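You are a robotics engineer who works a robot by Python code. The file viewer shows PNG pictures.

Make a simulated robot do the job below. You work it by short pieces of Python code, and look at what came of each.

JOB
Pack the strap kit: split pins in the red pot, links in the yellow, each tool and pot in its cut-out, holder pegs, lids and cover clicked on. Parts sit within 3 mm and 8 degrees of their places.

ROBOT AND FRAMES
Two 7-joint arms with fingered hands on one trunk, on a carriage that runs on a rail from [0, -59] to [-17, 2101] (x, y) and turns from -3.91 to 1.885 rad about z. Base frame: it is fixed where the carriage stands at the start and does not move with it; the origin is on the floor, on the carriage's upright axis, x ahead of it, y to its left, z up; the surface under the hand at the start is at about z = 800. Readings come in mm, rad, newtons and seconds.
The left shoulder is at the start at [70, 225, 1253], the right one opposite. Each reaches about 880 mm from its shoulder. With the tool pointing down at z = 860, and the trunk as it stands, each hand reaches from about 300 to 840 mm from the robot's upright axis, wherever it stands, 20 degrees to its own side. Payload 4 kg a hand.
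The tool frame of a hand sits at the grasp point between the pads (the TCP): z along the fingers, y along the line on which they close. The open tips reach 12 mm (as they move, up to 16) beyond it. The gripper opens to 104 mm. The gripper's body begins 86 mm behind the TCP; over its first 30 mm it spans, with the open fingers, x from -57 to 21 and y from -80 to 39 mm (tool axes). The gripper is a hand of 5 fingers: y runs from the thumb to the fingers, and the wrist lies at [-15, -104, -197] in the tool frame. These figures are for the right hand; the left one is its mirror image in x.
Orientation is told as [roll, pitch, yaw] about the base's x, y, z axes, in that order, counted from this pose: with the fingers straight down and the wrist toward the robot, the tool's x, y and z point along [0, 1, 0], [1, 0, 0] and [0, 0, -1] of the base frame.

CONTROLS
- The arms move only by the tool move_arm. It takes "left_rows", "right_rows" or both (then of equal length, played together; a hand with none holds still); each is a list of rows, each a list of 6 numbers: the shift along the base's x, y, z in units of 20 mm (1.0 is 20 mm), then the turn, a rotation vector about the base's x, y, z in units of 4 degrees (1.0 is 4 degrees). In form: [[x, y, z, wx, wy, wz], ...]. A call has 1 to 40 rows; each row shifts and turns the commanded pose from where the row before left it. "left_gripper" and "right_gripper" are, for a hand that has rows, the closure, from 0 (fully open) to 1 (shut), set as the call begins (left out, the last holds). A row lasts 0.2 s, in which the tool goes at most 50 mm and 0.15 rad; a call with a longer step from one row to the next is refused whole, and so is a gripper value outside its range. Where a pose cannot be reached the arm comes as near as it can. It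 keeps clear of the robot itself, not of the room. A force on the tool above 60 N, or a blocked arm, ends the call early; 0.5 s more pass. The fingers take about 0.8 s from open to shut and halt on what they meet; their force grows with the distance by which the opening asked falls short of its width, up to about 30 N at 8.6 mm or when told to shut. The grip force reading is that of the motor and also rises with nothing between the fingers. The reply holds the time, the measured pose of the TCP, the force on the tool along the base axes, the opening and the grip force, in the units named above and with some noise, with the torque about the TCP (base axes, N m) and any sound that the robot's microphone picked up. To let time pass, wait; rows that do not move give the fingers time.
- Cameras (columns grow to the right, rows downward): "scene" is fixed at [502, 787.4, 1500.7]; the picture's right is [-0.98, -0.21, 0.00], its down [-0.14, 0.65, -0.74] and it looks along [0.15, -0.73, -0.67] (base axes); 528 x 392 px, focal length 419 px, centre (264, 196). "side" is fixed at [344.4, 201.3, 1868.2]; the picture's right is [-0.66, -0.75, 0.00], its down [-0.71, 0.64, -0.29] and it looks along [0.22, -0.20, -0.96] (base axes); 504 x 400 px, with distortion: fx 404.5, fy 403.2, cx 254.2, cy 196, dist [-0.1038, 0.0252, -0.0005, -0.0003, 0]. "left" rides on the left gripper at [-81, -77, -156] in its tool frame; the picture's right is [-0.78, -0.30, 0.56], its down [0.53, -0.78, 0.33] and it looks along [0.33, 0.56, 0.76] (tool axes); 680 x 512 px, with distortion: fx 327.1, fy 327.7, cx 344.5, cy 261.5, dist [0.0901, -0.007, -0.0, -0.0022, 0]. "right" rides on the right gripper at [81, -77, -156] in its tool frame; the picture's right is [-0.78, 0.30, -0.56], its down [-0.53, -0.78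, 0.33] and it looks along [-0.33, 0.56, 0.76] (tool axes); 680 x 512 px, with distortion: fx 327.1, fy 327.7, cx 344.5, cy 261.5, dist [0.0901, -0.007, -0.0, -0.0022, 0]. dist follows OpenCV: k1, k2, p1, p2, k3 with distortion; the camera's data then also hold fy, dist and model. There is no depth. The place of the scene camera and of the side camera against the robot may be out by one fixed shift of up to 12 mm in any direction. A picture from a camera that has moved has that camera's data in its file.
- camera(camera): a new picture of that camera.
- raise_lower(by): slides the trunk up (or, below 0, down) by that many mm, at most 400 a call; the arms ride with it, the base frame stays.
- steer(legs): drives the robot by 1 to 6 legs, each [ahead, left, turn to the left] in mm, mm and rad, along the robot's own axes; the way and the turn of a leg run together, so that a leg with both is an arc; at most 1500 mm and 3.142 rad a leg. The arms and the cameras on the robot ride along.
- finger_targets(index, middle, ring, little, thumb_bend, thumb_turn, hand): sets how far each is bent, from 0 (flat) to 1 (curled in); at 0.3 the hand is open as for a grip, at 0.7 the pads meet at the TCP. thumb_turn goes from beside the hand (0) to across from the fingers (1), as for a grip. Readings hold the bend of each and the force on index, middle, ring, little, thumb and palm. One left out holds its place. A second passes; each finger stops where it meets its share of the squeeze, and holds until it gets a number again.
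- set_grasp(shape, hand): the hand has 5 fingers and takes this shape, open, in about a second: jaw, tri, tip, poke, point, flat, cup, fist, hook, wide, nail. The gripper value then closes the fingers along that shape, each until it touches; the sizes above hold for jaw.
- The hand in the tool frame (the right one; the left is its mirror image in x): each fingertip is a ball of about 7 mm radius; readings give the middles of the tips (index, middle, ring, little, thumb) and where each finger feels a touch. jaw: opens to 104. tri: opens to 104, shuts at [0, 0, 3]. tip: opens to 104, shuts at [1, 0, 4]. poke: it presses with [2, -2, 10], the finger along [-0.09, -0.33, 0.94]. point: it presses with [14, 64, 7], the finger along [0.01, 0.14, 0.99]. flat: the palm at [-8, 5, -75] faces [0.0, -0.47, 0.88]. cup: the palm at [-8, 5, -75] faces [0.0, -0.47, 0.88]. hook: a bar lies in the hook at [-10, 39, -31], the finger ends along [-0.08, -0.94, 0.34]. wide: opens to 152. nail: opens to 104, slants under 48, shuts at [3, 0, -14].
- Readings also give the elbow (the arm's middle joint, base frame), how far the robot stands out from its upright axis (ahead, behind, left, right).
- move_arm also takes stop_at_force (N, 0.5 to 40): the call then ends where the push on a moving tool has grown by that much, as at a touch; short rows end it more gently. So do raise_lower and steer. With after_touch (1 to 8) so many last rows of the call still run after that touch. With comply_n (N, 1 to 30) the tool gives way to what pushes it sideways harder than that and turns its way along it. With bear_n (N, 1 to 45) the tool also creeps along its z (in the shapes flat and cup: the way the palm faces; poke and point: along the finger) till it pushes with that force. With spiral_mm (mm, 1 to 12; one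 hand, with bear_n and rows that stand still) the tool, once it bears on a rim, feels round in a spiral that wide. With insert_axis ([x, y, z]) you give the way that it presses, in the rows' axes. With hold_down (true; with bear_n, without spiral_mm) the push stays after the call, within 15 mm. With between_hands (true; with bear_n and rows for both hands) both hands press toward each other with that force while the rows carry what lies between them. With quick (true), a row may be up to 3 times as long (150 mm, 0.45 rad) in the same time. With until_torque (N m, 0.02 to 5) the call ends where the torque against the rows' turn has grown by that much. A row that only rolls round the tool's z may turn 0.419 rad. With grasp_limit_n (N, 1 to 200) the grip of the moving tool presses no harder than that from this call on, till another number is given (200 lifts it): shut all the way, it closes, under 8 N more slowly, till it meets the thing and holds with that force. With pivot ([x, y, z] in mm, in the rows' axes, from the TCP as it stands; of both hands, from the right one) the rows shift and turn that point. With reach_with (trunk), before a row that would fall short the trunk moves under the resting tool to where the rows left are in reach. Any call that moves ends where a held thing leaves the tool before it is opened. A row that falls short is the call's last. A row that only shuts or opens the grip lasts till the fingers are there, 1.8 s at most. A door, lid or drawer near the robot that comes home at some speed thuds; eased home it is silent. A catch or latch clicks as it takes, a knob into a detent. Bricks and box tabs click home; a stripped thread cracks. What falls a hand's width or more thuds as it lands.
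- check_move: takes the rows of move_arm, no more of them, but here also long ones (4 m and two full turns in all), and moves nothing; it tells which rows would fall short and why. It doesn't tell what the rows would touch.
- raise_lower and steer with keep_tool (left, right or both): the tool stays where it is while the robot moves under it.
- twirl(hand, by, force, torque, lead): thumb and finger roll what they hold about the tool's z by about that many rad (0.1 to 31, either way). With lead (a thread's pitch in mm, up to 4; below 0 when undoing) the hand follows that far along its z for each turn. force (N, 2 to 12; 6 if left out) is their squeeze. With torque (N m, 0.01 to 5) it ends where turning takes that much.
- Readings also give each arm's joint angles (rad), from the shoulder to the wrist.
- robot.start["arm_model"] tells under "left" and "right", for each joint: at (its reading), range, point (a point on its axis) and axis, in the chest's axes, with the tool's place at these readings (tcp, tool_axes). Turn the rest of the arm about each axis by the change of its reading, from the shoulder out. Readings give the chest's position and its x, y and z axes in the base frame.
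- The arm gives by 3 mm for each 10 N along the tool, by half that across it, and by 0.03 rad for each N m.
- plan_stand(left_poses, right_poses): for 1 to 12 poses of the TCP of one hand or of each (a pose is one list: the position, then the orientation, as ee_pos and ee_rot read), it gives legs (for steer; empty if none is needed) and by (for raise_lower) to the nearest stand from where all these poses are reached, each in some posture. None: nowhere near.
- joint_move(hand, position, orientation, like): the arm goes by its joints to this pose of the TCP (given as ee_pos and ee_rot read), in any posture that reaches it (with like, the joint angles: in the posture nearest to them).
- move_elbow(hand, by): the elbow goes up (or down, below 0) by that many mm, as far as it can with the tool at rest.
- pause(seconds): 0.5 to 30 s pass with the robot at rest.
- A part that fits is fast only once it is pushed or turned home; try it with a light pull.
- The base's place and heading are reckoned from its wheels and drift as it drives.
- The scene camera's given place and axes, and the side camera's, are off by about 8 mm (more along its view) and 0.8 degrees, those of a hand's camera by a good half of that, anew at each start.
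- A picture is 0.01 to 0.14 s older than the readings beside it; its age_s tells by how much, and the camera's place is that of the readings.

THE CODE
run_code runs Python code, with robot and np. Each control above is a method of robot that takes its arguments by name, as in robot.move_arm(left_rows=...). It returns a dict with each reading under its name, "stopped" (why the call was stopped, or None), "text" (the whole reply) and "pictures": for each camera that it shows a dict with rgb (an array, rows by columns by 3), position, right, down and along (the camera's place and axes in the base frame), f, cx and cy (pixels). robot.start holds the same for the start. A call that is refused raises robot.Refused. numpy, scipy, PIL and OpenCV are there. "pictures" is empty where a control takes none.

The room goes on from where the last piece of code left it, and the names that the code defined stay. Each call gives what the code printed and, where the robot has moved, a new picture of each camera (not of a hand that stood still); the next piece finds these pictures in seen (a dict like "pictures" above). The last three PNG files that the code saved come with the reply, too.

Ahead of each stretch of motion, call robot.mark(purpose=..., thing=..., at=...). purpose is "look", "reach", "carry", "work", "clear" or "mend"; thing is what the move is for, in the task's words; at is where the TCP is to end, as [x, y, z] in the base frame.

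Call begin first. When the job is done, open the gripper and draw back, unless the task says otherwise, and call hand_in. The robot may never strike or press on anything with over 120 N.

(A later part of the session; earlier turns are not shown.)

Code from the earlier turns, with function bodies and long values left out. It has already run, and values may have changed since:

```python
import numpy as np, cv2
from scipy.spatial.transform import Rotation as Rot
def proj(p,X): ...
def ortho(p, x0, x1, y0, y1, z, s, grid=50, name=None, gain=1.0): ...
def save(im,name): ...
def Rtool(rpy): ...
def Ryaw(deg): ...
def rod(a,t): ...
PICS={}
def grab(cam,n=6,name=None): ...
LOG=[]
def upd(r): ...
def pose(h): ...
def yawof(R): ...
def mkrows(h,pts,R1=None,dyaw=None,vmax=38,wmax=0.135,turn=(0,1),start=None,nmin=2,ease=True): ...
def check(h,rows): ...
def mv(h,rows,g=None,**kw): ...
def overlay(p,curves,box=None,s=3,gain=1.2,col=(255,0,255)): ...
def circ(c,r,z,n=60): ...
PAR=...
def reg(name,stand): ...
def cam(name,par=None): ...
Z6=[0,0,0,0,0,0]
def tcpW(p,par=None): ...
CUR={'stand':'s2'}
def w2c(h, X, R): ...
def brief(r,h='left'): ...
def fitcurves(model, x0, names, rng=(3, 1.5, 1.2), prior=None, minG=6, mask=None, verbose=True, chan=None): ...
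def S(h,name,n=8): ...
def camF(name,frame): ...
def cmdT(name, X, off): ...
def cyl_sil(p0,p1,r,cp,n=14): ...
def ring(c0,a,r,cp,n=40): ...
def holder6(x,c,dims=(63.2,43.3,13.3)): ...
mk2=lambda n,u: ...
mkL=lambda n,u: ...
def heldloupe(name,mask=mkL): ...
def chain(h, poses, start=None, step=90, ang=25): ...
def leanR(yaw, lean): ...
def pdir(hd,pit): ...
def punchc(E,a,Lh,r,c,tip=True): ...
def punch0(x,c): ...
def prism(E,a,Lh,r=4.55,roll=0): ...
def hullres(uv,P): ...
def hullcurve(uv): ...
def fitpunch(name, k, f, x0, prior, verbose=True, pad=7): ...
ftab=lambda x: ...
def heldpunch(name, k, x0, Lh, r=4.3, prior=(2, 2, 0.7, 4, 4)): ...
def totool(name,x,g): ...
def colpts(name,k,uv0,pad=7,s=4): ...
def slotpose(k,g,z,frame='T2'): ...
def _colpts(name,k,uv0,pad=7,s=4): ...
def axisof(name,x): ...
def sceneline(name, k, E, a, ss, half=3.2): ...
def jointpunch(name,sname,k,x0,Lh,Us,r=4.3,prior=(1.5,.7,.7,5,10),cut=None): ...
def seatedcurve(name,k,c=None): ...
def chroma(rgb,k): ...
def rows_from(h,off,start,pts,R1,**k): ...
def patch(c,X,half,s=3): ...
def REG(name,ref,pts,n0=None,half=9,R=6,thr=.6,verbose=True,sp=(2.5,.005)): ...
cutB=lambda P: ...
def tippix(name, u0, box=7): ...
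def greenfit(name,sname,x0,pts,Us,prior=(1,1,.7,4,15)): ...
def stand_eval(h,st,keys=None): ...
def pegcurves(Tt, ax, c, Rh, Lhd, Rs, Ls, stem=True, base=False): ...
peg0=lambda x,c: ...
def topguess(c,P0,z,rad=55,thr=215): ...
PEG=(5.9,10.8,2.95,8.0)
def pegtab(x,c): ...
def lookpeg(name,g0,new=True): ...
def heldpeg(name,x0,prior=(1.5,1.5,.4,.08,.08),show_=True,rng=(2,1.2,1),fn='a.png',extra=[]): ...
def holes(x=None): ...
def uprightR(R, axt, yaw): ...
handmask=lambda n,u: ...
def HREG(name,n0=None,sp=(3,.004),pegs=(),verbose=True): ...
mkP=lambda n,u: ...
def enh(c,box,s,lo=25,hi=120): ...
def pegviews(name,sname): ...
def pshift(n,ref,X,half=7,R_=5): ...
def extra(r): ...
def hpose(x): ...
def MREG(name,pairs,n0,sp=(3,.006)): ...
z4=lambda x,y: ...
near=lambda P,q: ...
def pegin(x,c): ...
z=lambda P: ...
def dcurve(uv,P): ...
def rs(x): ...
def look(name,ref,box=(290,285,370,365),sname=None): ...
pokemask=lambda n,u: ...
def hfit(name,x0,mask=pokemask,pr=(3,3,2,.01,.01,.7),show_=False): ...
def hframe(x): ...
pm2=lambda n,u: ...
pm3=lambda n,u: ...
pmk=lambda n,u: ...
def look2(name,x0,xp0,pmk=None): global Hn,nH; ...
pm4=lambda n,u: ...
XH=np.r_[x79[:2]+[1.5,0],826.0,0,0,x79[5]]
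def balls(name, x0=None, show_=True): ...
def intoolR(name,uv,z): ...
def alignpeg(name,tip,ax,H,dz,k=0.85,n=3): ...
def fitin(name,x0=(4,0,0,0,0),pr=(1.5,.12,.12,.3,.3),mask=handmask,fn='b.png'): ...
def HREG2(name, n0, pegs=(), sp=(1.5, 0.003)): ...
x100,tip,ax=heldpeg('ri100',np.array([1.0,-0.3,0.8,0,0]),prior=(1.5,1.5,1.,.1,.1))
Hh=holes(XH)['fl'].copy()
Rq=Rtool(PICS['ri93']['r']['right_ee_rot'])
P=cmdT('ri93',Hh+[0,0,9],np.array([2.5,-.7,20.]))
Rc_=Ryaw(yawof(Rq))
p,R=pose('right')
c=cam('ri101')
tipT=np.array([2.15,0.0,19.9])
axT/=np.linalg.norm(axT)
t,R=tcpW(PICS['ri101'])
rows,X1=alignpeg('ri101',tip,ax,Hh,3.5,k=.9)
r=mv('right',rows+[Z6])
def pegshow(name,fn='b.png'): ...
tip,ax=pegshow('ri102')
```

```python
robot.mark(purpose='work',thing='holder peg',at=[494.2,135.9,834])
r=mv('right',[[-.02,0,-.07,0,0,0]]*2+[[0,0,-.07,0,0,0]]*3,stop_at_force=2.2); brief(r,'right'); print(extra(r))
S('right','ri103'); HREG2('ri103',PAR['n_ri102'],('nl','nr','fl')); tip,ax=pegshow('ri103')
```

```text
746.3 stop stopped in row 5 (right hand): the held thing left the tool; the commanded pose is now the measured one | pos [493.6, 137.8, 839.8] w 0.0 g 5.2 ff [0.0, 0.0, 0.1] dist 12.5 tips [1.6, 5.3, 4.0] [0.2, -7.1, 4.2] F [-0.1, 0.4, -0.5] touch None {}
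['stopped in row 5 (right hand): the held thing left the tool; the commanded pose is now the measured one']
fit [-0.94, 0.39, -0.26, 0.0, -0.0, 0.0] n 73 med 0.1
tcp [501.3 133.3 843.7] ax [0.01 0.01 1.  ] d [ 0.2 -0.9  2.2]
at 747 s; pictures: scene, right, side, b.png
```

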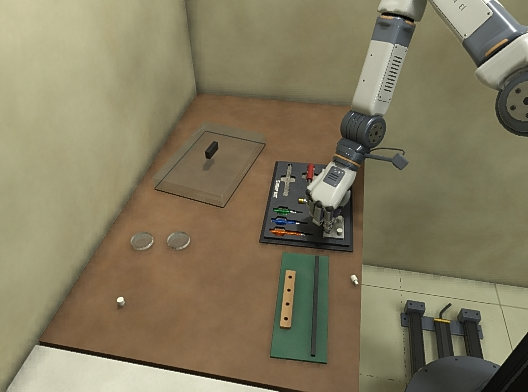

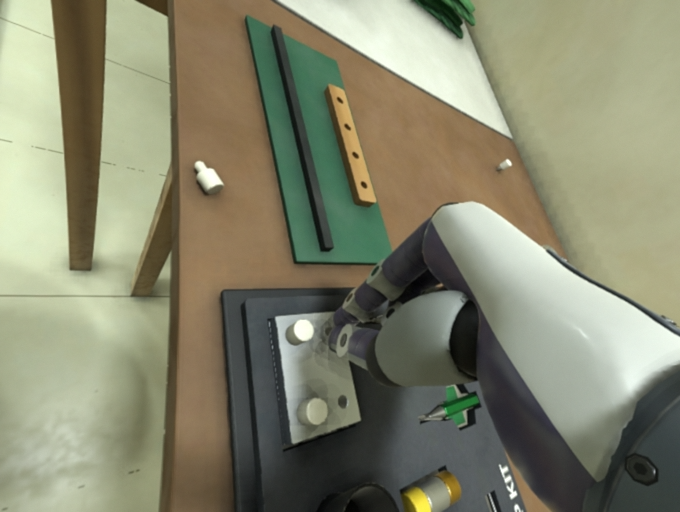

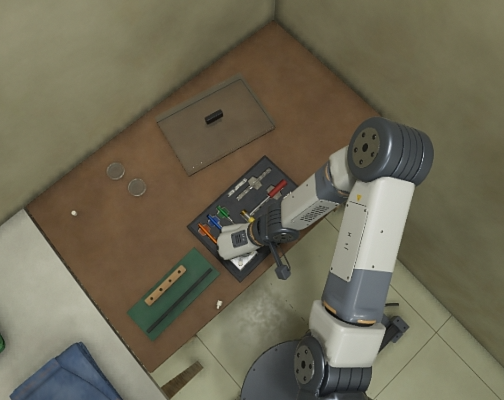

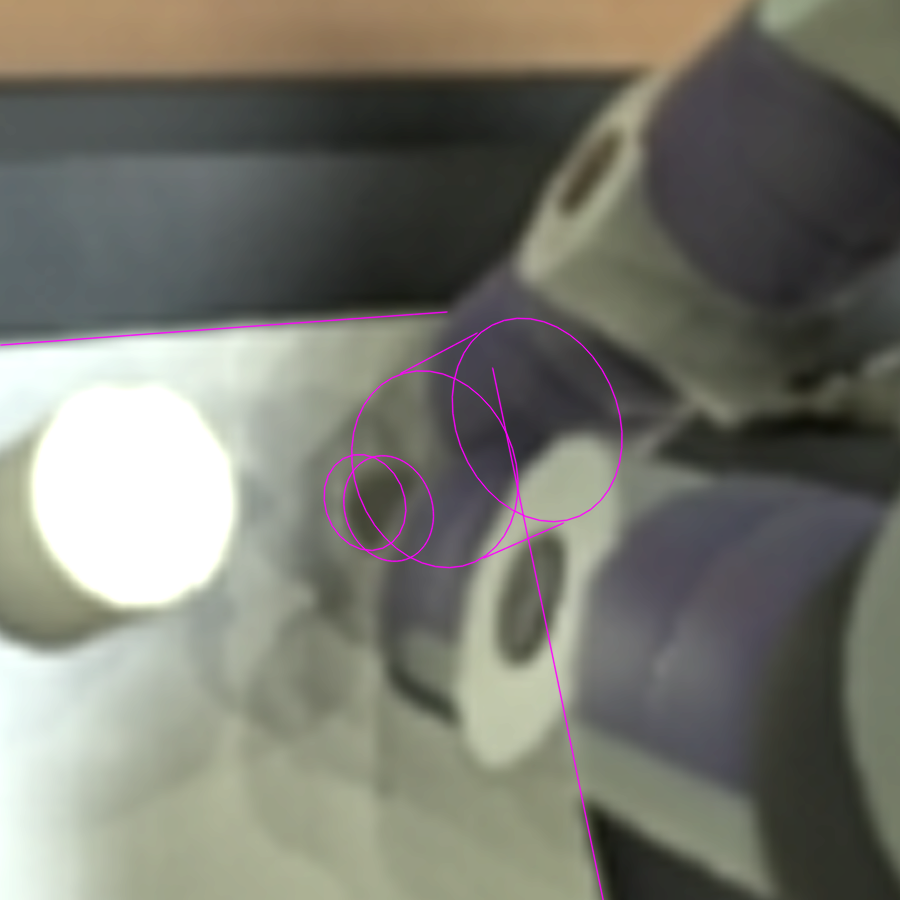

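```python
S('right','ri104',12); PAR['n_ri104']=PAR['n_ri103'].copy(); c=camF('ri104','s2')
grab('side',20,'si23'); reg('si23','s2'); grab('scene',20,'sc41'); reg('sc41','s2')
save(overlay(c,[],box=(165,135,255,215),s=10,gain=1.0),'a.png')
save(np.hstack([ortho(cc,395,620,170,460,808,3,grid=20) for cc in (c,cam('si23'))]),'b.png')
save(overlay(c,[],box=(300,70,400,220),s=7,gain=1.0),'c.png')
```

```text
at 747 s; pictures: a.png, b.png, c.png
```

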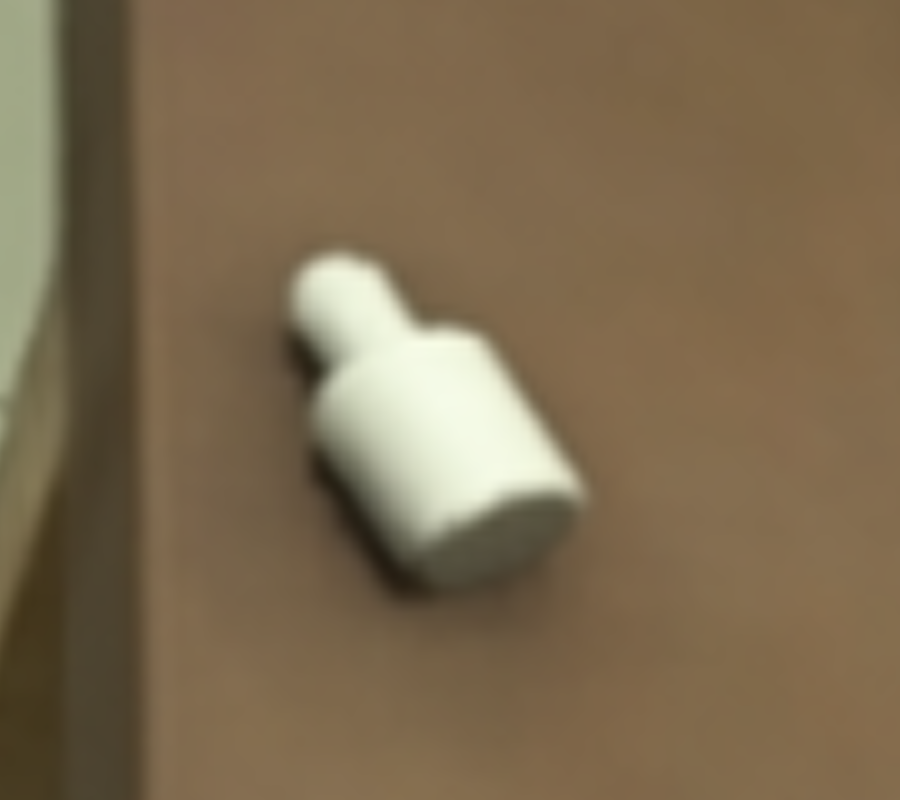

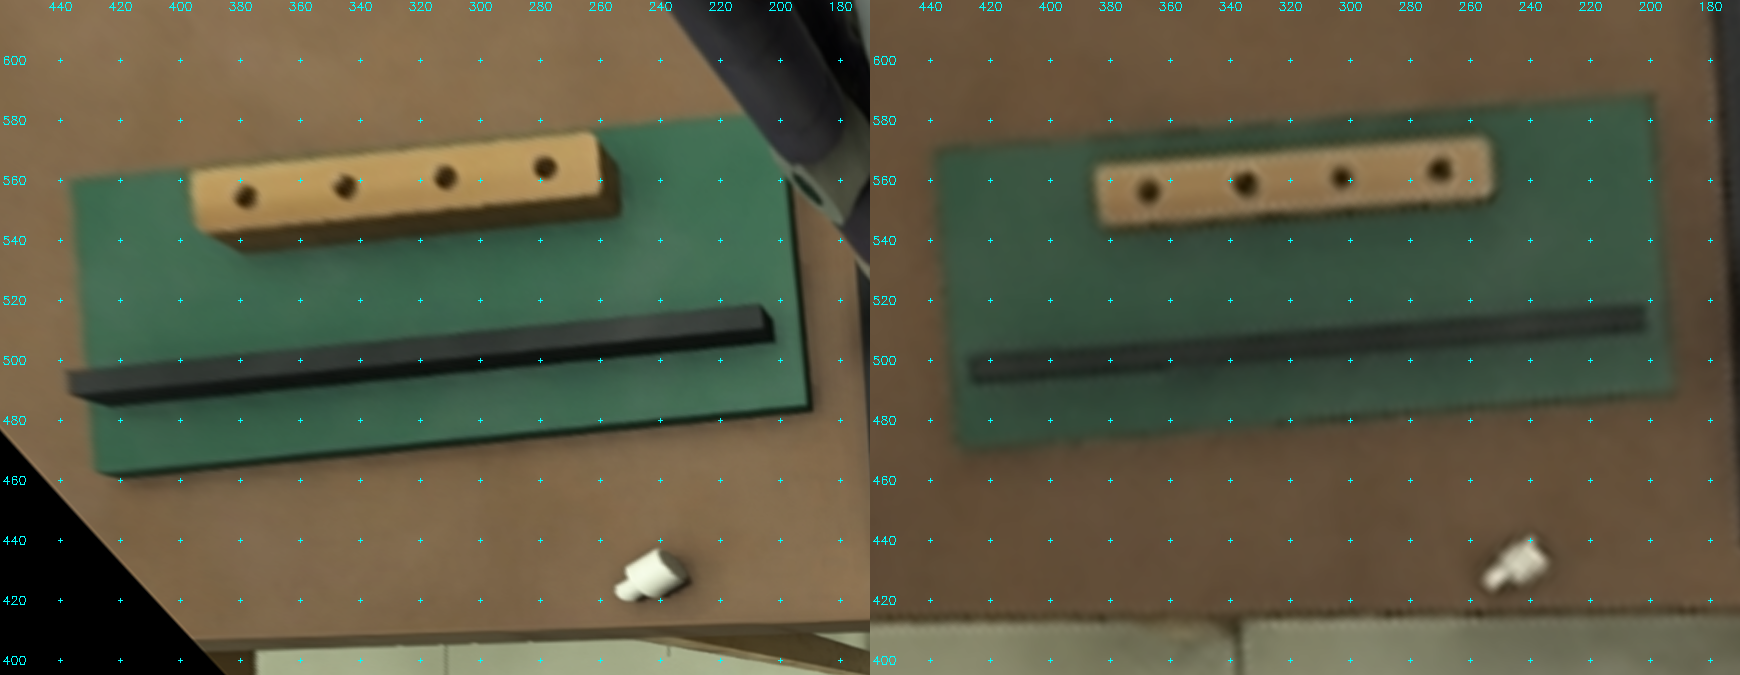

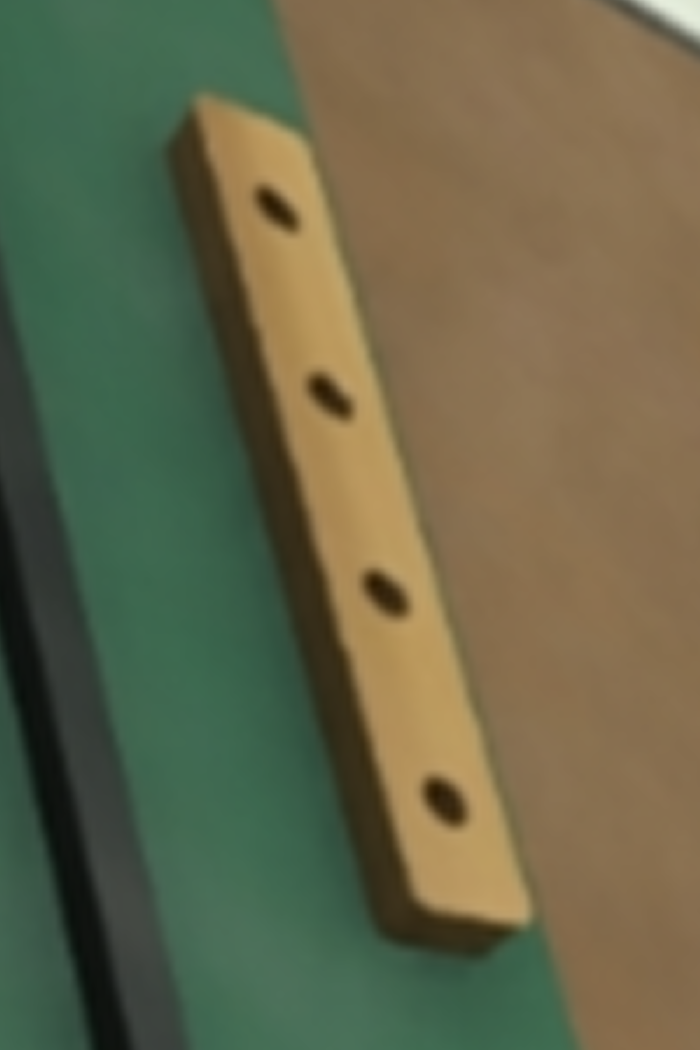

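```python
last=None
for l in LOG:
    for h in ('left','right'):
        tch=l.get(h+'_touch')
        if tch and tch[4] and tch[0] and 380<l['t']<624:
            f=np.array(l[h+'_fingertips']); key=(h,l[h+'_shape'],round(l[h+'_gripper_width']/3))
            if key!=last: print(l['t'],h,l[h+'_shape'],l[h+'_ee_pos'],'w',l[h+'_gripper_width'],'g',l[h+'_grasp_force'],'off',(np.array(tch[0])-f[0]).round(1),(np.array(tch[4])-f[4]).round(1),f[0],f[4])
            last=key
for n,a in robot.start['arm_model']['right'].items(): print(n,a if n!='joints' else [(j['range']) for j in a])
```

```text
381.1 left tip [607.8, 68.0, 916.6] w 0.1 g 3.4 off [ 1.  -4.8  0.1] [-0.4  6.2 -0.1] [-1.9  4.8  3.8] [-0.5 -9.5  3.5]
403.4 left nail [620.6, 340.3, 814.8] w 4.3 g 4.9 off [ 3.7 -6.4  5.7] [0.7 6.  6.4] [ -4.    8.  -13.6] [ -1.7 -12.3 -15. ]
416.6 left tip [509.9, 376.5, 822.0] w 1.8 g 4.9 off [-0.3 -4.6  1. ] [0.1 6.6 3.1] [-1.3  6.3  4.2] [  0.  -12.5   2.3]
432.2 left nail [491.9, 417.7, 799.2] w 5.6 g 6.1 off [-1.6 -1.   2.6] [-0.6  2.6  0.9] [ -3.8   7.6 -14.6] [ -2.8 -10.9 -16.6]
443.2 left nail [519.2, 396.8, 799.3] w 16.4 g 6.0 off [-2.3 -4.4  5.3] [1.7 7.4 6.5] [ -3.   14.8 -13.8] [ -2.8 -17.9 -14.9]
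446.6 left nail [518.0, 393.9, 799.1] w 17.5 g 0.0 off [-3.7  1.6  6.1] [0.7 0.1 7.6] [ -2.1  16.  -13.2] [ -2.  -15.5 -14.5]
447.9 left nail [518.6, 395.6, 798.9] w 5.9 g 5.0 off [ 2.5 -3.4  6.2] [0.4 4.7 7. ] [ -3.6   7.4 -14.3] [ -2.5 -11.9 -16.6]
451.3 left nail [770.5, 325.1, 823.6] w 2.7 g 5.2 off [ 4.2 -4.   3.5] [2.5 5.4 7.7] [ -3.9   6.4 -12.5] [ -1.5 -12.2 -14.8]
458.5 left tri [768.8, 327.8, 822.2] w 39.5 g 4.9 off [ 1.3 -3.5 -0.1] [-1.6  5.4  0.4] [-8.3 25.7  4.7] [  0.4 -28.6   2.6]
498.5 right tri [751.6, -365.4, 812.0] w 15.4 g 0.1 off [-1.4  0.7  7.3] [ 4.3 -5.4  9.6] [ 9.4 13.3  5. ] [ -0.5 -16.7   2.7]
499.7 right tri [751.0, -365.9, 811.8] w 4.6 g 24.2 off [-0.3 -3.6  1.7] [0.  5.  1.2] [10.5  8.5  3.8] [  0.5 -15.2   2.1]
504.3 right tri [562.3, -59.4, 838.3] w 4.1 g 23.8 off [ 0.  -5.2 -0.5] [0.  4.6 0. ] [9.7 9.4 3.9] [  2.8 -14.8   2.8]
505.7 right tri [559.8, -58.2, 837.3] w 4.6 g 24.5 off [ 0.5 -6.1 -0.4] [-0.6  5.8  0.1] [9.7 9.4 3.9] [  2.4 -15.1   3.1]
518.8 right tri [498.0, -209.1, 814.4] w 39.1 g 9.7 off [ 1.4 -4.8  0.3] [0.7 4.8 0.5] [ 7.5 26.2  3.9] [ -0.5 -27.7   2.3]
534.6 right tri [457.0, -306.2, 829.6] w 27.2 g 4.4 off [-1.3 -4.4 -0.7] [ 0.7  6.2 -2. ] [ 8.8 18.9  4. ] [ -0.6 -23.1   3.4]
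550.2 right nail [588.1, -362.0, 794.6] w 4.5 g 6.0 off [-0.2 -1.9  5. ] [-0.5  6.7  5.4] [  4.2   6.4 -13.9] [  2.3 -12.5 -16.2]
551.2 right nail [587.1, -363.0, 816.5] w 3.3 g 3.0 off [-2.6 -5.8  4.8] [-0.8  6.1  5.1] [  4.2   6.4 -13.9] [  2.5 -12.4 -14.9]
557.0 right nail [581.8, 143.0, 823.8] w 0.8 g 2.8 off [-1.9 -4.4  5.1] [0.  6.  5.1] [  4.3   5.6 -14. ] [  1.9 -11.2 -15.1]
559.6 right nail [583.7, 143.1, 808.7] w 2.0 g 2.9 off [-4.  -4.9  5.2] [-0.2  4.8  5.3] [  4.3   5.6 -14. ] [  1.9 -11.2 -15.1]
566.1 right nail [517.0, -299.6, 792.8] w 18.1 g 0.1 off [2.6 2.3 6.4] [0.9 0.2 8.3] [  3.2  14.8 -13.6] [  3.  -17.  -15.3]
567.5 right nail [516.5, -299.3, 792.9] w 5.9 g 5.7 off [ 1.4 -1.1  4.2] [-0.1  5.5  2.7] [  3.7   7.7 -14.2] [  2.8 -11.1 -16.3]
571.5 right nail [594.4, 110.6, 816.9] w 3.2 g 6.0 off [-3.3 -4.9  5.9] [-0.4  5.3  4.2] [  3.9   6.7 -14.5] [  2.9 -10.6 -15.1]
579.0 right nail [610.6, -199.9, 793.8] w 17.8 g 0.0 off [ 2.6 -4.9  6. ] [ 0.1 -0.4  8.5] [  3.   16.3 -13.3] [  3.  -16.6 -15.1]
580.4 right nail [610.6, -199.9, 793.3] w 5.9 g 4.0 off [ 0.  -3.2  3.8] [1.  7.2 3.9] [  4.3   7.4 -14.4] [  2.4 -13.5 -15.5]
585.8 right nail [609.2, 81.9, 814.5] w 3.2 g 6.0 off [-4.4 -4.7  4.9] [0.3 6.  1.7] [  4.5   5.4 -14.1] [  2.4 -12.1 -14.6]
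at [0.66078, 0.52116, -0.19548, 2.17276, 0.57317, -2.00818, 0.48311]
range [[-1.15192, 2.96706], [-0.40143, 2.56563], [-2.56563, 2.56563], [0.03491, 2.51327], [-2.86234, 2.86234], [-2.00713, 2.00713], [-3.00197, 3.00197]]
point [[70.0, -155.0, 0.0], [70.0, -225.0, 0.0], [124.3, -275.8, -69.8], [267.6, -390.9, -222.3], [325.4, -354.1, -143.6], [409.3, -262.6, 35.1], [442.4, -262.6, -8.8]]
axis [[0.0, -1.0, 0.0], [-0.7895, 0.0, -0.6138], [0.5323, -0.4978, -0.6847], [-0.1464, -0.8508, 0.5048], [0.3859, 0.4207, 0.821], [0.371, -0.8856, 0.2795], [0.6017, 0.0, -0.7987]]
slides [False, False, False, False, False, False, False]
tcp [513.8, -247.6, -162.2]
tool_axes [[0.0001, 1.0, 0.0001], [1.0, -0.0001, -0.0001], [-0.0001, 0.0001, -1.0]]
at 747 s; pictures: none, as the robot has not moved
```

```python
CUR['stand']='s2'
def Rtilt(yaw,th):  # th>0: tool +x side goes up (little-finger side down)
    R_=Ryaw(yaw); Rn=R_@rod(np.array([0,1.,0]),np.radians(th)); 
    return Rn
Rk=Rtilt(32,18); print(Rk.round(2))
Rp=Rtilt(100,-72); print(Rp.round(2))
```

```text
[[-0.5   0.85 -0.16]
 [ 0.81  0.53  0.26]
 [ 0.31  0.   -0.95]]
[[-0.3  -0.17  0.94]
 [-0.05  0.98  0.17]
 [-0.95  0.   -0.31]]
at 747 s; pictures: none, as the robot has not moved
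```

```python
def chainR(h,poses,start=None,step=80,ang=20):
    p,R=pose(h) if start is None else start; rows=[]; idx=[]
    for P,R1 in poses:
        P=np.array(P,float); rv=Rot.from_matrix(R1@R.T).as_rotvec(); n=max(1,int(np.ceil(max(np.linalg.norm(P-p)/step,np.degrees(np.linalg.norm(rv))/ang))))
        rows+=[[float(v) for v in np.r_[(P-p)/n/20,np.degrees(rv)/n/4]]]*n; idx.append(len(rows)); p,R=P,R1
    return rows,idx
offN=np.array([3.2,-1.5,-14.5])
Hc=np.array([428.,239.,808.8])   # reading frame, pads' height
Pk=Hc-Rk@offN
p,R=pose('right')
base=[(p+[0,0,50],R),(Pk+[0,0,40],Rk),(Pk,Rk),(Pk+[0,0,40],Rk)]
rows,idx=chainR('right',base); print(idx,check('right',rows).split('\n')[0])
for Ys in (260,330,400,440):
  for yaw in (70,90,105,120,135):
    Rp=Rtilt(yaw,-72); Xp=np.array([450.,Ys,814]); Pp=Xp-Rp@offN
    rows,idx=chainR('right',base+[(Pp+[0,0,40],Rp),(Pp,Rp)]); print(Ys,yaw,idx,check('right',rows).split('\n')[0][:230])
```

```text
[1, 3, 4, 5] every row is in reach
260 70 [1, 3, 4, 5, 10, 11] right hand would fall short: row 6, 7, 8, 9, 10, 11 (row 6: joint 4 at its end (1 is at the shoulder); short by 7.0 mm and 0.279 rad; another posture of the arm reaches the last pose; with reach_with the robot looks for a place fr
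260 90 [1, 3, 4, 5, 11, 12] right hand would fall short: row 6, 7, 8, 9, 10, 11, 12 (row 6: joint 4 at its end (1 is at the shoulder); short by 6.0 mm and 0.262 rad; another posture of the arm reaches the last pose; with reach_with the robot looks for a plac
260 105 [1, 3, 4, 5, 11, 12] right hand would fall short: row 6, 7, 8, 9, 10, 11 (row 6: joint 4 at its end (1 is at the shoulder); short by 6.0 mm and 0.192 rad; another posture of the arm reaches the last pose; with reach_with the robot looks for a place fr
260 120 [1, 3, 4, 5, 11, 12] right hand would fall short: row 6, 7, 8 (row 6: joint 4 at its end (1 is at the shoulder); short by 5.0 mm and 0.244 rad; another posture of the arm reaches the last pose; with reach_with the robot looks for a place from which th
260 135 [1, 3, 4, 5, 12, 13] every row is in reach
330 70 [1, 3, 4, 5, 10, 11] right hand would fall short: row 6, 7, 8, 9, 10, 11 (row 6: joint 4 at its end (1 is at the shoulder); short by 18.0 mm and 0.297 rad; another posture of the arm reaches the last pose; with reach_with the robot looks for a place f
330 90 [1, 3, 4, 5, 11, 12] right hand would fall short: row 6, 7, 8, 9, 10, 11, 12 (row 6: joint 4 at its end (1 is at the shoulder); short by 14.0 mm and 0.262 rad; another posture of the arm reaches the last pose; with reach_with the robot looks for a pla
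330 105 [1, 3, 4, 5, 11, 12] right hand would fall short: row 6, 7, 8, 9, 10, 11 (row 6: joint 4 at its end (1 is at the shoulder); short by 13.0 mm and 0.227 rad; another posture of the arm reaches the last pose; with reach_with the robot looks for a place f
330 120 [1, 3, 4, 5, 11, 12] right hand would fall short: row 6, 7, 8, 9 (row 6: joint 4 at its end (1 is at the shoulder); short by 12.0 mm and 0.244 rad; another posture of the arm reaches the last pose; with reach_with the robot looks for a place from whic
330 135 [1, 3, 4, 5, 12, 13] right hand would fall short: row 6, 7 (row 6: joint 4 at its end (1 is at the shoulder); short by 3.0 mm and 0.052 rad; another posture of the arm reaches the last pose; with reach_with the robot looks for a place from which the r
400 70 [1, 3, 4, 5, 10, 11] right hand would fall short: row 6, 7, 8, 9, 10, 11 (row 6: joint 4 at its end (1 is at the shoulder); short by 29.0 mm and 0.297 rad; another posture of the arm reaches the last pose; with reach_with the robot looks for a place f
400 90 [1, 3, 4, 5, 11, 12] right hand would fall short: row 6, 7, 8, 9, 10, 11, 12 (row 6: joint 4 at its end (1 is at the shoulder); short by 23.0 mm and 0.262 rad; another posture of the arm reaches the last pose; with reach_with the robot looks for a pla
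400 105 [1, 3, 4, 5, 11, 12] right hand would fall short: row 6, 7, 8, 9, 10, 11 (row 6: joint 4 at its end (1 is at the shoulder); short by 23.0 mm and 0.262 rad; another posture of the arm reaches the last pose; with reach_with the robot looks for a place f
400 120 [1, 3, 4, 5, 11, 12] right hand would fall short: row 6, 7, 8, 9 (row 6: joint 4 at its end (1 is at the shoulder); short by 20.0 mm and 0.244 rad; another posture of the arm reaches the last pose; with reach_with the robot looks for a place from whic
400 135 [1, 3, 4, 5, 12, 13] right hand would fall short: row 6, 7 (row 6: joint 4 at its end (1 is at the shoulder); short by 13.0 mm and 0.157 rad; another posture of the arm reaches the last pose; with reach_with the robot looks for a place from which the 
440 70 [1, 3, 4, 5, 10, 11] right hand would fall short: row 6, 7, 8, 9, 10, 11 (row 6: joint 4 at its end (1 is at the shoulder); short by 36.0 mm and 0.297 rad; another posture of the arm reaches the last pose; with reach_with the robot looks for a place f
440 90 [1, 3, 4, 5, 11, 12] right hand would fall short: row 6, 7, 8, 9, 10, 11, 12 (row 6: joint 4 at its end (1 is at the shoulder); short by 29.0 mm and 0.262 rad; another posture of the arm reaches the last pose; with reach_with the robot looks for a pla
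440 105 [1, 3, 4, 5, 11, 12] right hand would fall short: row 6, 7, 8, 9, 10 (row 6: joint 4 at its end (1 is at the shoulder); short by 29.0 mm and 0.262 rad; another posture of the arm reaches the last pose; with reach_with the robot looks for a place from 
440 120 [1, 3, 4, 5, 11, 12] right hand would fall short: row 6, 7, 8 (row 6: joint 4 at its end (1 is at the shoulder); short by 28.0 mm and 0.262 rad; another posture of the arm reaches the last pose; with reach_with the robot looks for a place from which t
440 135 [1, 3, 4, 5, 12, 13] right hand would fall short: row 6, 7 (row 6: joint 4 at its end (1 is at the shoulder); short by 16.0 mm and 0.157 rad; another posture of the arm reaches the last pose; with reach_with the robot looks for a place from which the
at 747 s; pictures: scene, side
```

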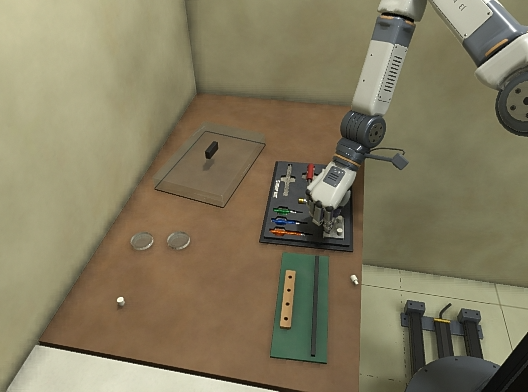

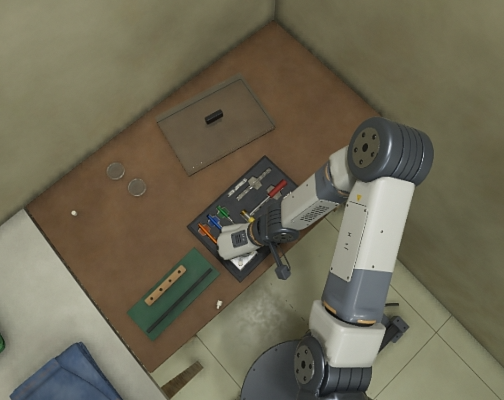

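```python
for Ys in (300,330):
  for yaw in (112,120,126):
    Rp=Rtilt(yaw,-72); Xp=np.array([445.,Ys,814]); Pp=Xp-Rp@offN
    for mid in ((470,280,865,80,5),(480,280,865,95,-10)):
        Rm=Rtilt(mid[3],mid[4]); Pm=np.array(mid[:3])-Rm@offN
        rows,idx=chainR('right',base+[(Pm,Rm),(Pp+[0,0,40],Rp),(Pp,Rp),(Pp+Rp@[0,0,-30]+[0,0,20],Rp)]); print(Ys,yaw,mid,idx,check('right',rows).split('\n')[0][:150])
```

```text
300 112 (470, 280, 865, 80, 5) [1, 3, 4, 5, 8, 13, 14, 15] every row is in reach
300 112 (480, 280, 865, 95, -10) [1, 3, 4, 5, 9, 13, 14, 15] every row is in reach
300 120 (470, 280, 865, 80, 5) [1, 3, 4, 5, 8, 13, 14, 15] every row is in reach
300 120 (480, 280, 865, 95, -10) [1, 3, 4, 5, 9, 13, 14, 15] every row is in reach
300 126 (470, 280, 865, 80, 5) [1, 3, 4, 5, 8, 13, 14, 15] every row is in reach
300 126 (480, 280, 865, 95, -10) [1, 3, 4, 5, 9, 13, 14, 15] every row is in reach
330 112 (470, 280, 865, 80, 5) [1, 3, 4, 5, 8, 13, 14, 15] every row is in reach
330 112 (480, 280, 865, 95, -10) [1, 3, 4, 5, 9, 13, 14, 15] every row is in reach
330 120 (470, 280, 865, 80, 5) [1, 3, 4, 5, 8, 13, 14, 15] every row is in reach
330 120 (480, 280, 865, 95, -10) [1, 3, 4, 5, 9, 13, 14, 15] every row is in reach
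330 126 (470, 280, 865, 80, 5) [1, 3, 4, 5, 8, 13, 14, 15] every row is in reach
330 126 (480, 280, 865, 95, -10) [1, 3, 4, 5, 9, 13, 14, 15] every row is in reach
at 747 s; pictures: scene, side
```

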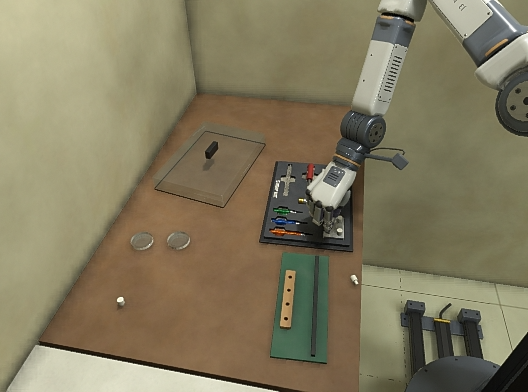

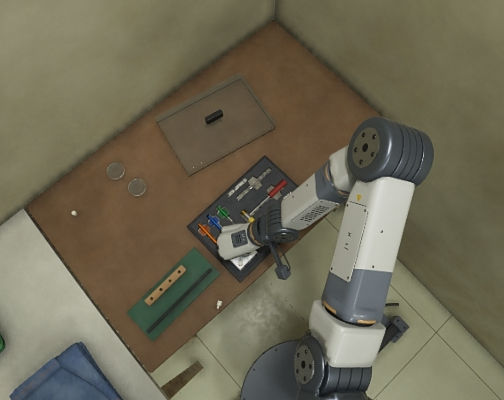

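```python
def peglie(x,c):
    u=np.array([np.cos(x[2]),np.sin(x[2]),0]); Hc_=np.r_[x[:2],802.5+5.9]; Tt=Hc_-u*5.4; ax=-u; cp=c['position']
    vis=(cp-Tt)@ax>0
    top,th=ring(Tt,ax,5.9,cp,40); sh,_=ring(Tt+u*10.8,ax,5.9,cp,40); en,_=ring(Tt+u*18.8,ax,2.95,cp,40)
    out=[(q,0) for q in cyl_sil(Tt+u*1,Tt+u*9.8,5.9,cp,10)]+[(q,0) for q in cyl_sil(Tt+u*14.5,Tt+u*18,2.95,cp,5)]
    out+=[(top,0,np.ones(40,bool) if vis else np.cos(th)>.2),(en,0,np.cos(th)>.2 if vis else np.ones(40,bool))]
    return out
ims=[]
for c in (camF('ri104','s2'),cam('si23'),cam('sc41')):
    xl=fitcurves(peglie,np.array([429.,241,np.radians(122)]) if c['cam']=='right' else np.array([432.,243,np.radians(122)]),[c],prior=[4,4,.3],rng=(2.5,1.5,1)); print(c['cam'],xl[:2].round(1),np.degrees(xl[2]).round(1))
    u=proj(c,np.r_[xl[:2],808]).ravel(); w=28 if c['cam']=='right' else 12
    ims.append(overlay(c,[m[0] for m in peglie(xl,c)],box=(u[0]-w,u[1]-w,u[0]+w,u[1]+w),s=240/w,gain=1.0)[:470,:470])
save(np.hstack(ims),'a.png')
```

```text
fit [429.15, 240.19, 2.13] n 87 med 0.22
right [429.1 240.2] 122.2
fit [432.72, 242.37, 2.08] n 88 med 0.23
side [432.7 242.4] 119.0
fit [432.49, 240.07, 1.99] n 86 med 0.34
scene [432.5 240.1] 113.9
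at 747 s; pictures: a.png
```

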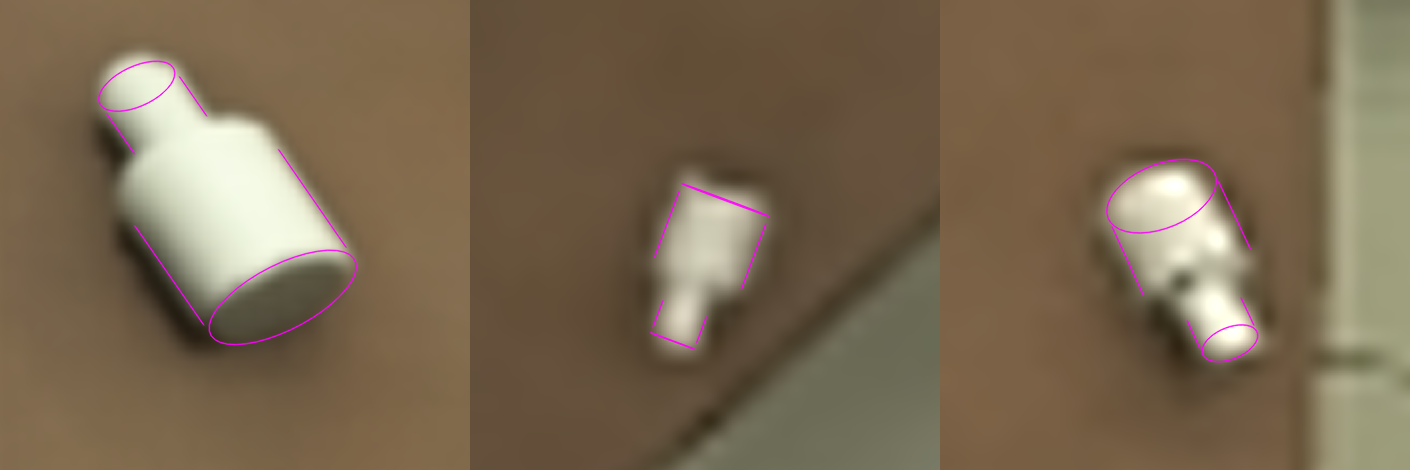

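```python
def peglie2(x,c):
    u=np.array([np.cos(x[2]),np.sin(x[2]),0]); Rh,Lh,Rs,Ls=x[3:7]; Tt=np.r_[x[:2],802.5+5.9]; ax=-u; cp=c['position']
    top,th=ring(Tt,ax,Rh,cp,40); sh,_=ring(Tt+u*Lh,ax,Rh,cp,60); en,_=ring(Tt+u*(Lh+Ls),ax,Rs,cp,40); th6=np.linspace(-np.pi,np.pi,60)
    out=[(q,0) for q in cyl_sil(Tt+u*1,Tt+u*(Lh-1),Rh,cp,12)]+[(q,0) for q in cyl_sil(Tt+u*(Lh+3.5),Tt+u*(Lh+Ls-1.5),Rs,cp,6)]
    out+=[(top,0),(en,0,np.cos(th)>.3),(sh,0,(np.cos(th6)>.15)&(np.cos(th6)<.8))]
    return out
c=camF('ri104','s2'); u_=np.array([np.cos(2.13),np.sin(2.13)])
x=fitcurves(peglie2,np.r_[np.array([429.15,240.19])-5.4*u_,2.13,5.9,11.8,2.95,7.7],[c],prior=[3,3,.3,1,3,1,3],rng=(2,1.2,1))
u=proj(c,np.r_[429,241,808]).ravel(); w=26; save(overlay(c,[m[0] for m in peglie2(x,c)],box=(u[0]-w,u[1]-w,u[0]+w,u[1]+w),s=17,gain=1.0),'a.png')
```

```text
fit [432.11, 235.02, 2.11, 5.89, 12.07, 2.88, 7.75] n 102 med 0.14
at 747 s; pictures: a.png
```

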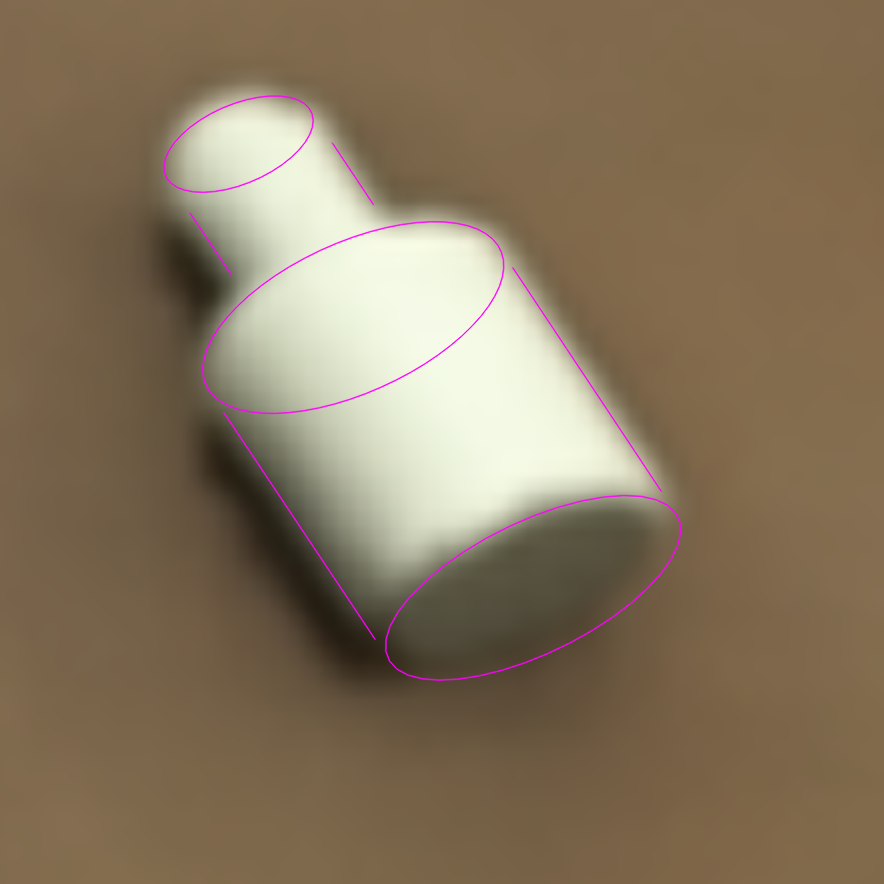

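```python
PEG=(6.0,12.0,3.0,8.0); CUR['stand']='s2'
Rk=Rtilt(31,18); Hw=np.array([431.5,240.5,802.5+8.5])
Pk,Rkc=w2c('right',Hw+[0,0,24]-Rk@offN,Rk); print(Pk)
p,R=pose('right'); Pm=np.array([455.,195,880]); Rm=Rtilt(45,6)
rows=mkrows('right',[p+[0,0,45],Pm],Rm,turn=(.3,1))
rows2=mkrows('right',[Pk+[0,0,45],Pk],Rkc,start=(Pm,Rm),turn=(0,.8),vmax=22)
print(len(rows),len(rows2),check('right',rows+rows2).split('\n')[0])
robot.mark(purpose='mend',thing='holder peg',at=[float(v) for v in Pk-[0,0,24]])
r=mv('right',rows,g=0.85); r=upd(robot.set_grasp(shape='nail',hand='right')); brief(r,'right')
rows2=mkrows('right',[Pk+[0,0,45],Pk],Rkc,turn=(0,.8),vmax=22)
r=mv('right',rows2+[Z6],g=0.79,grasp_limit_n=15); brief(r,'right')
S('right','ri105'); c=cam('ri105'); save(overlay(c,[m[0] for m in peglie2(np.r_[434.5,235.4,2.11,6,12,3,8],c)],box=(270,260,420,410),s=6,gain=1.2),'a.png')
```

```text
[431.43392061 240.08935781 818.15623137]
5 6 right hand would fall short: row 5, 7 (row 5: joint 4 at its end (1 is at the shoulder); short by 4.0 mm and 0.017 rad; another posture of the arm reaches the last pose; with reach_with the robot looks for a place from which the rows are in reach)
749.6 stop None | pos [458.4, 189.8, 879.6] w 94.3 g 0.1 ff [0.0, 0.0, 0.1] dist 112.0 tips [0.3, 53.3, 3.2] [-0.2, -58.7, 2.0] F [0.3, 0.4, -0.1] touch None {}
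750.6 stop None | pos [458.5, 193.2, 878.1] w 59.0 g 0.0 ff [0.0, 0.1, 0.0] dist 70.7 tips [-0.4, 33.7, -5.4] [0.8, -37.0, -4.5] F [-0.1, 0.5, -1.0] touch None {}
at 751 s; pictures: scene, right, side, a.png
```

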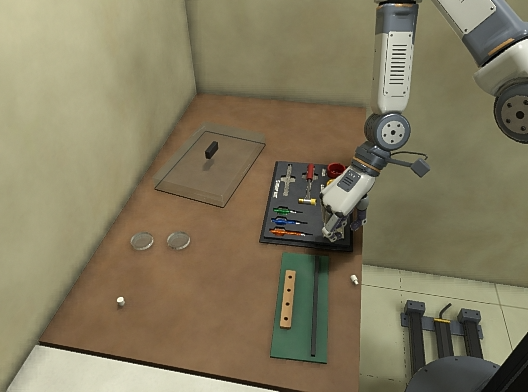

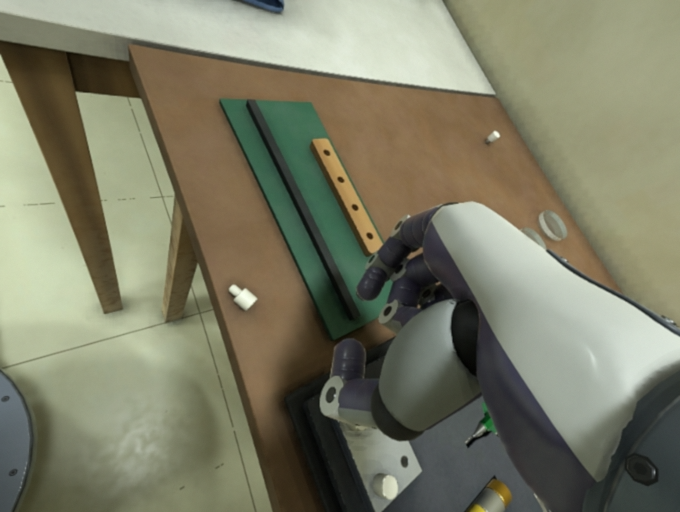

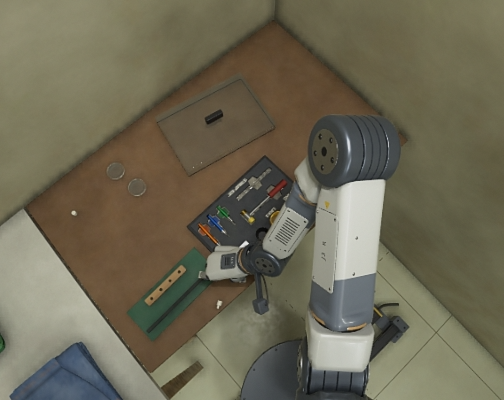

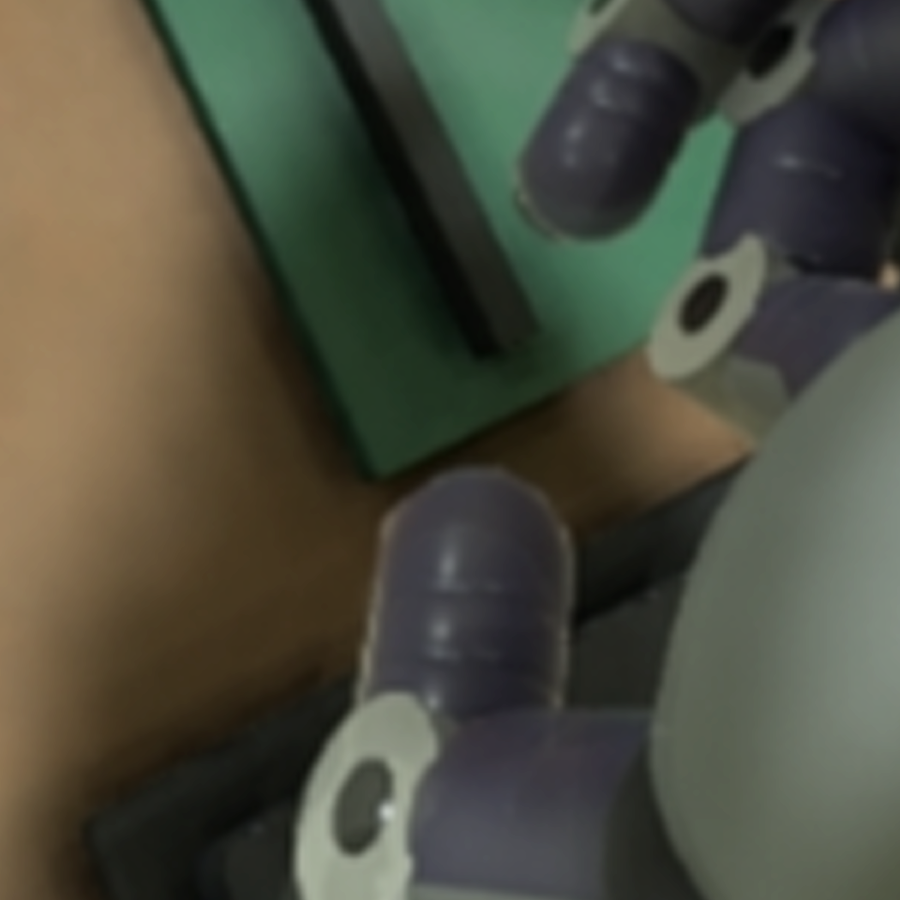

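```python
print(r['text'][:200]); print(extra(r)); print(r['right_joint angles'],r['chest position'],r['right_elbow'])
p,R=pose('right')
for zc in (45,25):
    rows2=mkrows('right',[Pk+[5,0,zc],Pk],Rkc,turn=(0,.8),vmax=22); print(check('right',rows2+[[0,0,-1.2,0,0,0]]).split('\n')[0])
```

```text
t: 750.6
left_ee_pos: [53.3, 765.4, 960.8]
left_ee_rot: [-0.001, 0.003, -0.462]
left_ft_force: [0.5, 0.4, -0.4]
left_moment: [-0.01, -0.03, 0.02]
left_gripper_width: 62.7
left_grasp_force: 0.0
left_sh
[]
[-0.012, 2.176, -1.108, 2.51, 2.421, 0.457, -0.6] [-2.6, 269.4, 1185.3] [416.4, -40.5, 1364.3]
right hand would fall short: row 2 (row 2: joint 4 at its end (1 is at the shoulder); short by 19.0 mm and 0.07 rad; another posture of the arm reaches the last pose; with reach_with the robot looks for a place from which the rows are in reach)
every row is in reach
at 751 s; pictures: scene, side
```

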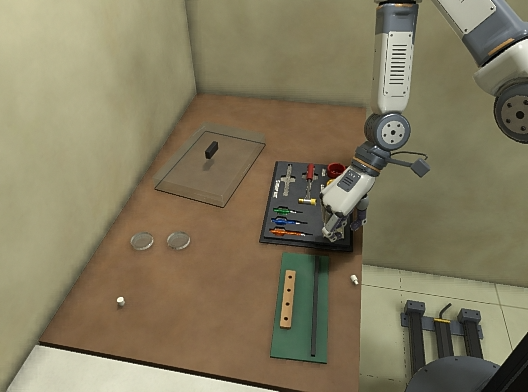

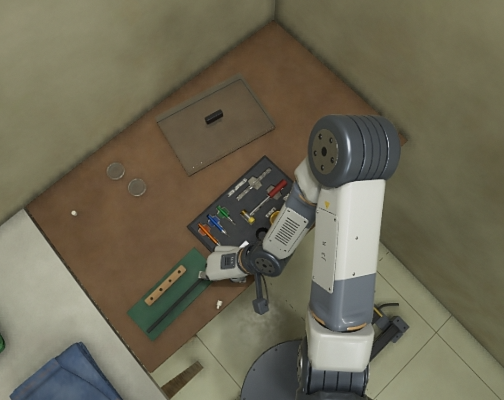

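```python
print(r['text']); print(check('right',[Z6])); print(len(LOG),[ (l['t'],l['right_ee_pos'],l['stopped']) for l in LOG[-4:]]); p,R=pose('right'); print(p+R@np.array(r['right_fingertips'][0]))
```

```text
t: 750.6
left_ee_pos: [53.3, 765.4, 960.8]
left_ee_rot: [-0.001, 0.003, -0.462]
left_ft_force: [0.5, 0.4, -0.4]
left_moment: [-0.01, -0.03, 0.02]
left_gripper_width: 62.7
left_grasp_force: 0.0
left_shape: tri
left_bend: [0.46, 0.46, 0.95, 0.96, 0.46, 1.0]
left_finger forces: [0.0, 0.1, 0.0, 0.0, 0.1, 0.0]
left_fingertips: [[-9.1, 39.0, 4.4], [9.1, 37.4, 3.9], [25.4, -7.6, -56.0], [35.7, -8.1, -62.0], [-0.3, -39.2, 3.7]]
left_joint angles: [1.265, 1.587, -1.351, 2.124, -1.141, 1.026, 2.288]
left_elbow: [-337.1, 732.4, 1184.8]
right_ee_pos: [458.5, 193.2, 878.1]
right_ee_rot: [0.119, -0.008, 0.788]
right_ft_force: [-0.1, 0.5, -1.0]
right_moment: [0.02, 0.01, -0.03]
right_gripper_width: 59.0
right_grasp_force: 0.0
right_shape: nail
right_bend: [0.54, 0.93, 0.95, 0.96, 0.38, 0.99]
right_finger forces: [0.0, 0.1, 0.0, 0.0, 0.0, 0.0]
right_fingertips: [[-0.4, 33.7, -5.4], [-8.3, -4.2, -47.0], [-24.6, -7.1, -55.3], [-35.8, -7.9, -61.8], [0.8, -37.0, -4.5]]
right_joint angles: [-0.012, 2.176, -1.108, 2.51, 2.421, 0.457, -0.6]
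right_elbow: [416.4, -40.5, 1364.3]
right hand out of reach, approached as far as the arm can: row 1 (row 1: joint 4 at its end (1 is at the shoulder); short by 6.0 mm and 0.017 rad)
right joints allow a turn about the tool's z of: [0.0, -0.349]
trunk travel left (down, up): [-679.0, 261.0]
robot x, y, heading: [-3.3, 269.3, 0.778]
stands out: [1520.0, 473.0, 1559.0, 587.0]
chest position: [-2.6, 269.4, 1185.3]
chest axes: [[0.7116, 0.7026, 0.0], [-0.7026, 0.7116, 0.0], [0.0, 0.0, 1.0]]
every row is in reach
right fingertips at the last pose, as now bent (base frame): [[471.0, 208.0, 892.0], [465.0, 180.0, 923.0], [475.0, 166.0, 930.0], [483.0, 157.0, 935.0], [443.0, 179.0, 892.0]]
335 [(746.3, [493.6, 137.8, 839.8], 'stopped in row 5 (right hand): the held thing left the tool; the commanded pose is now the measured one'), (748.7, [458.3, 189.5, 879.5], None), (749.6, [458.4, 189.8, 879.6], None), (750.6, [458.5, 193.2, 878.1], None)]
[482.97273844 216.32826868 883.68374973]
at 751 s; pictures: scene, side
```

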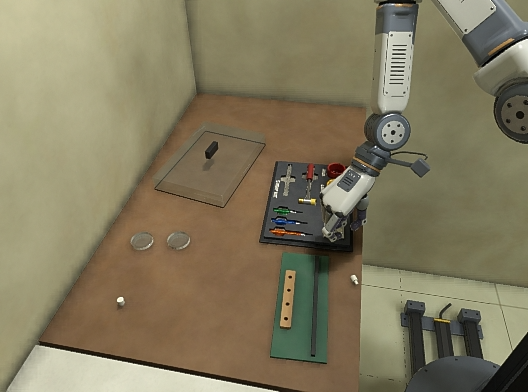

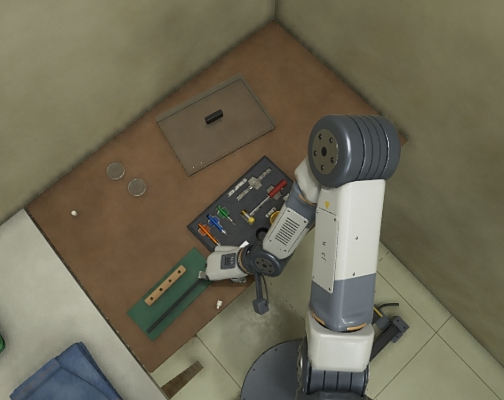

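```python
rows2=mkrows('right',[Pk+[5,0,25],Pk],Rkc,turn=(0,.8),vmax=22); print(len(rows2))
r=mv('right',rows2+[Z6],g=0.79); brief(r,'right'); print(extra(r),r['right_joint angles'])
S('right','ri106'); c=cam('ri106'); save(overlay(c,[m[0] for m in peglie2(np.r_[434.5,235.4,2.11,6,12,3,8],c)],box=(270,260,420,410),s=6,gain=1.2),'a.png')
```

```text
6
753.0 stop None | pos [429.7, 240.6, 817.4] w 22.3 g 0.0 ff [0.1, 0.1, 0.0] dist 36.2 tips [3.2, 17.4, -14.7] [2.2, -18.8, -16.0] F [0.2, 0.3, 0.5] touch None {}
[] [-0.187, 1.824, -0.969, 2.47, 2.653, 0.689, -0.688]
at 753 s; pictures: scene, right, side, a.png
```

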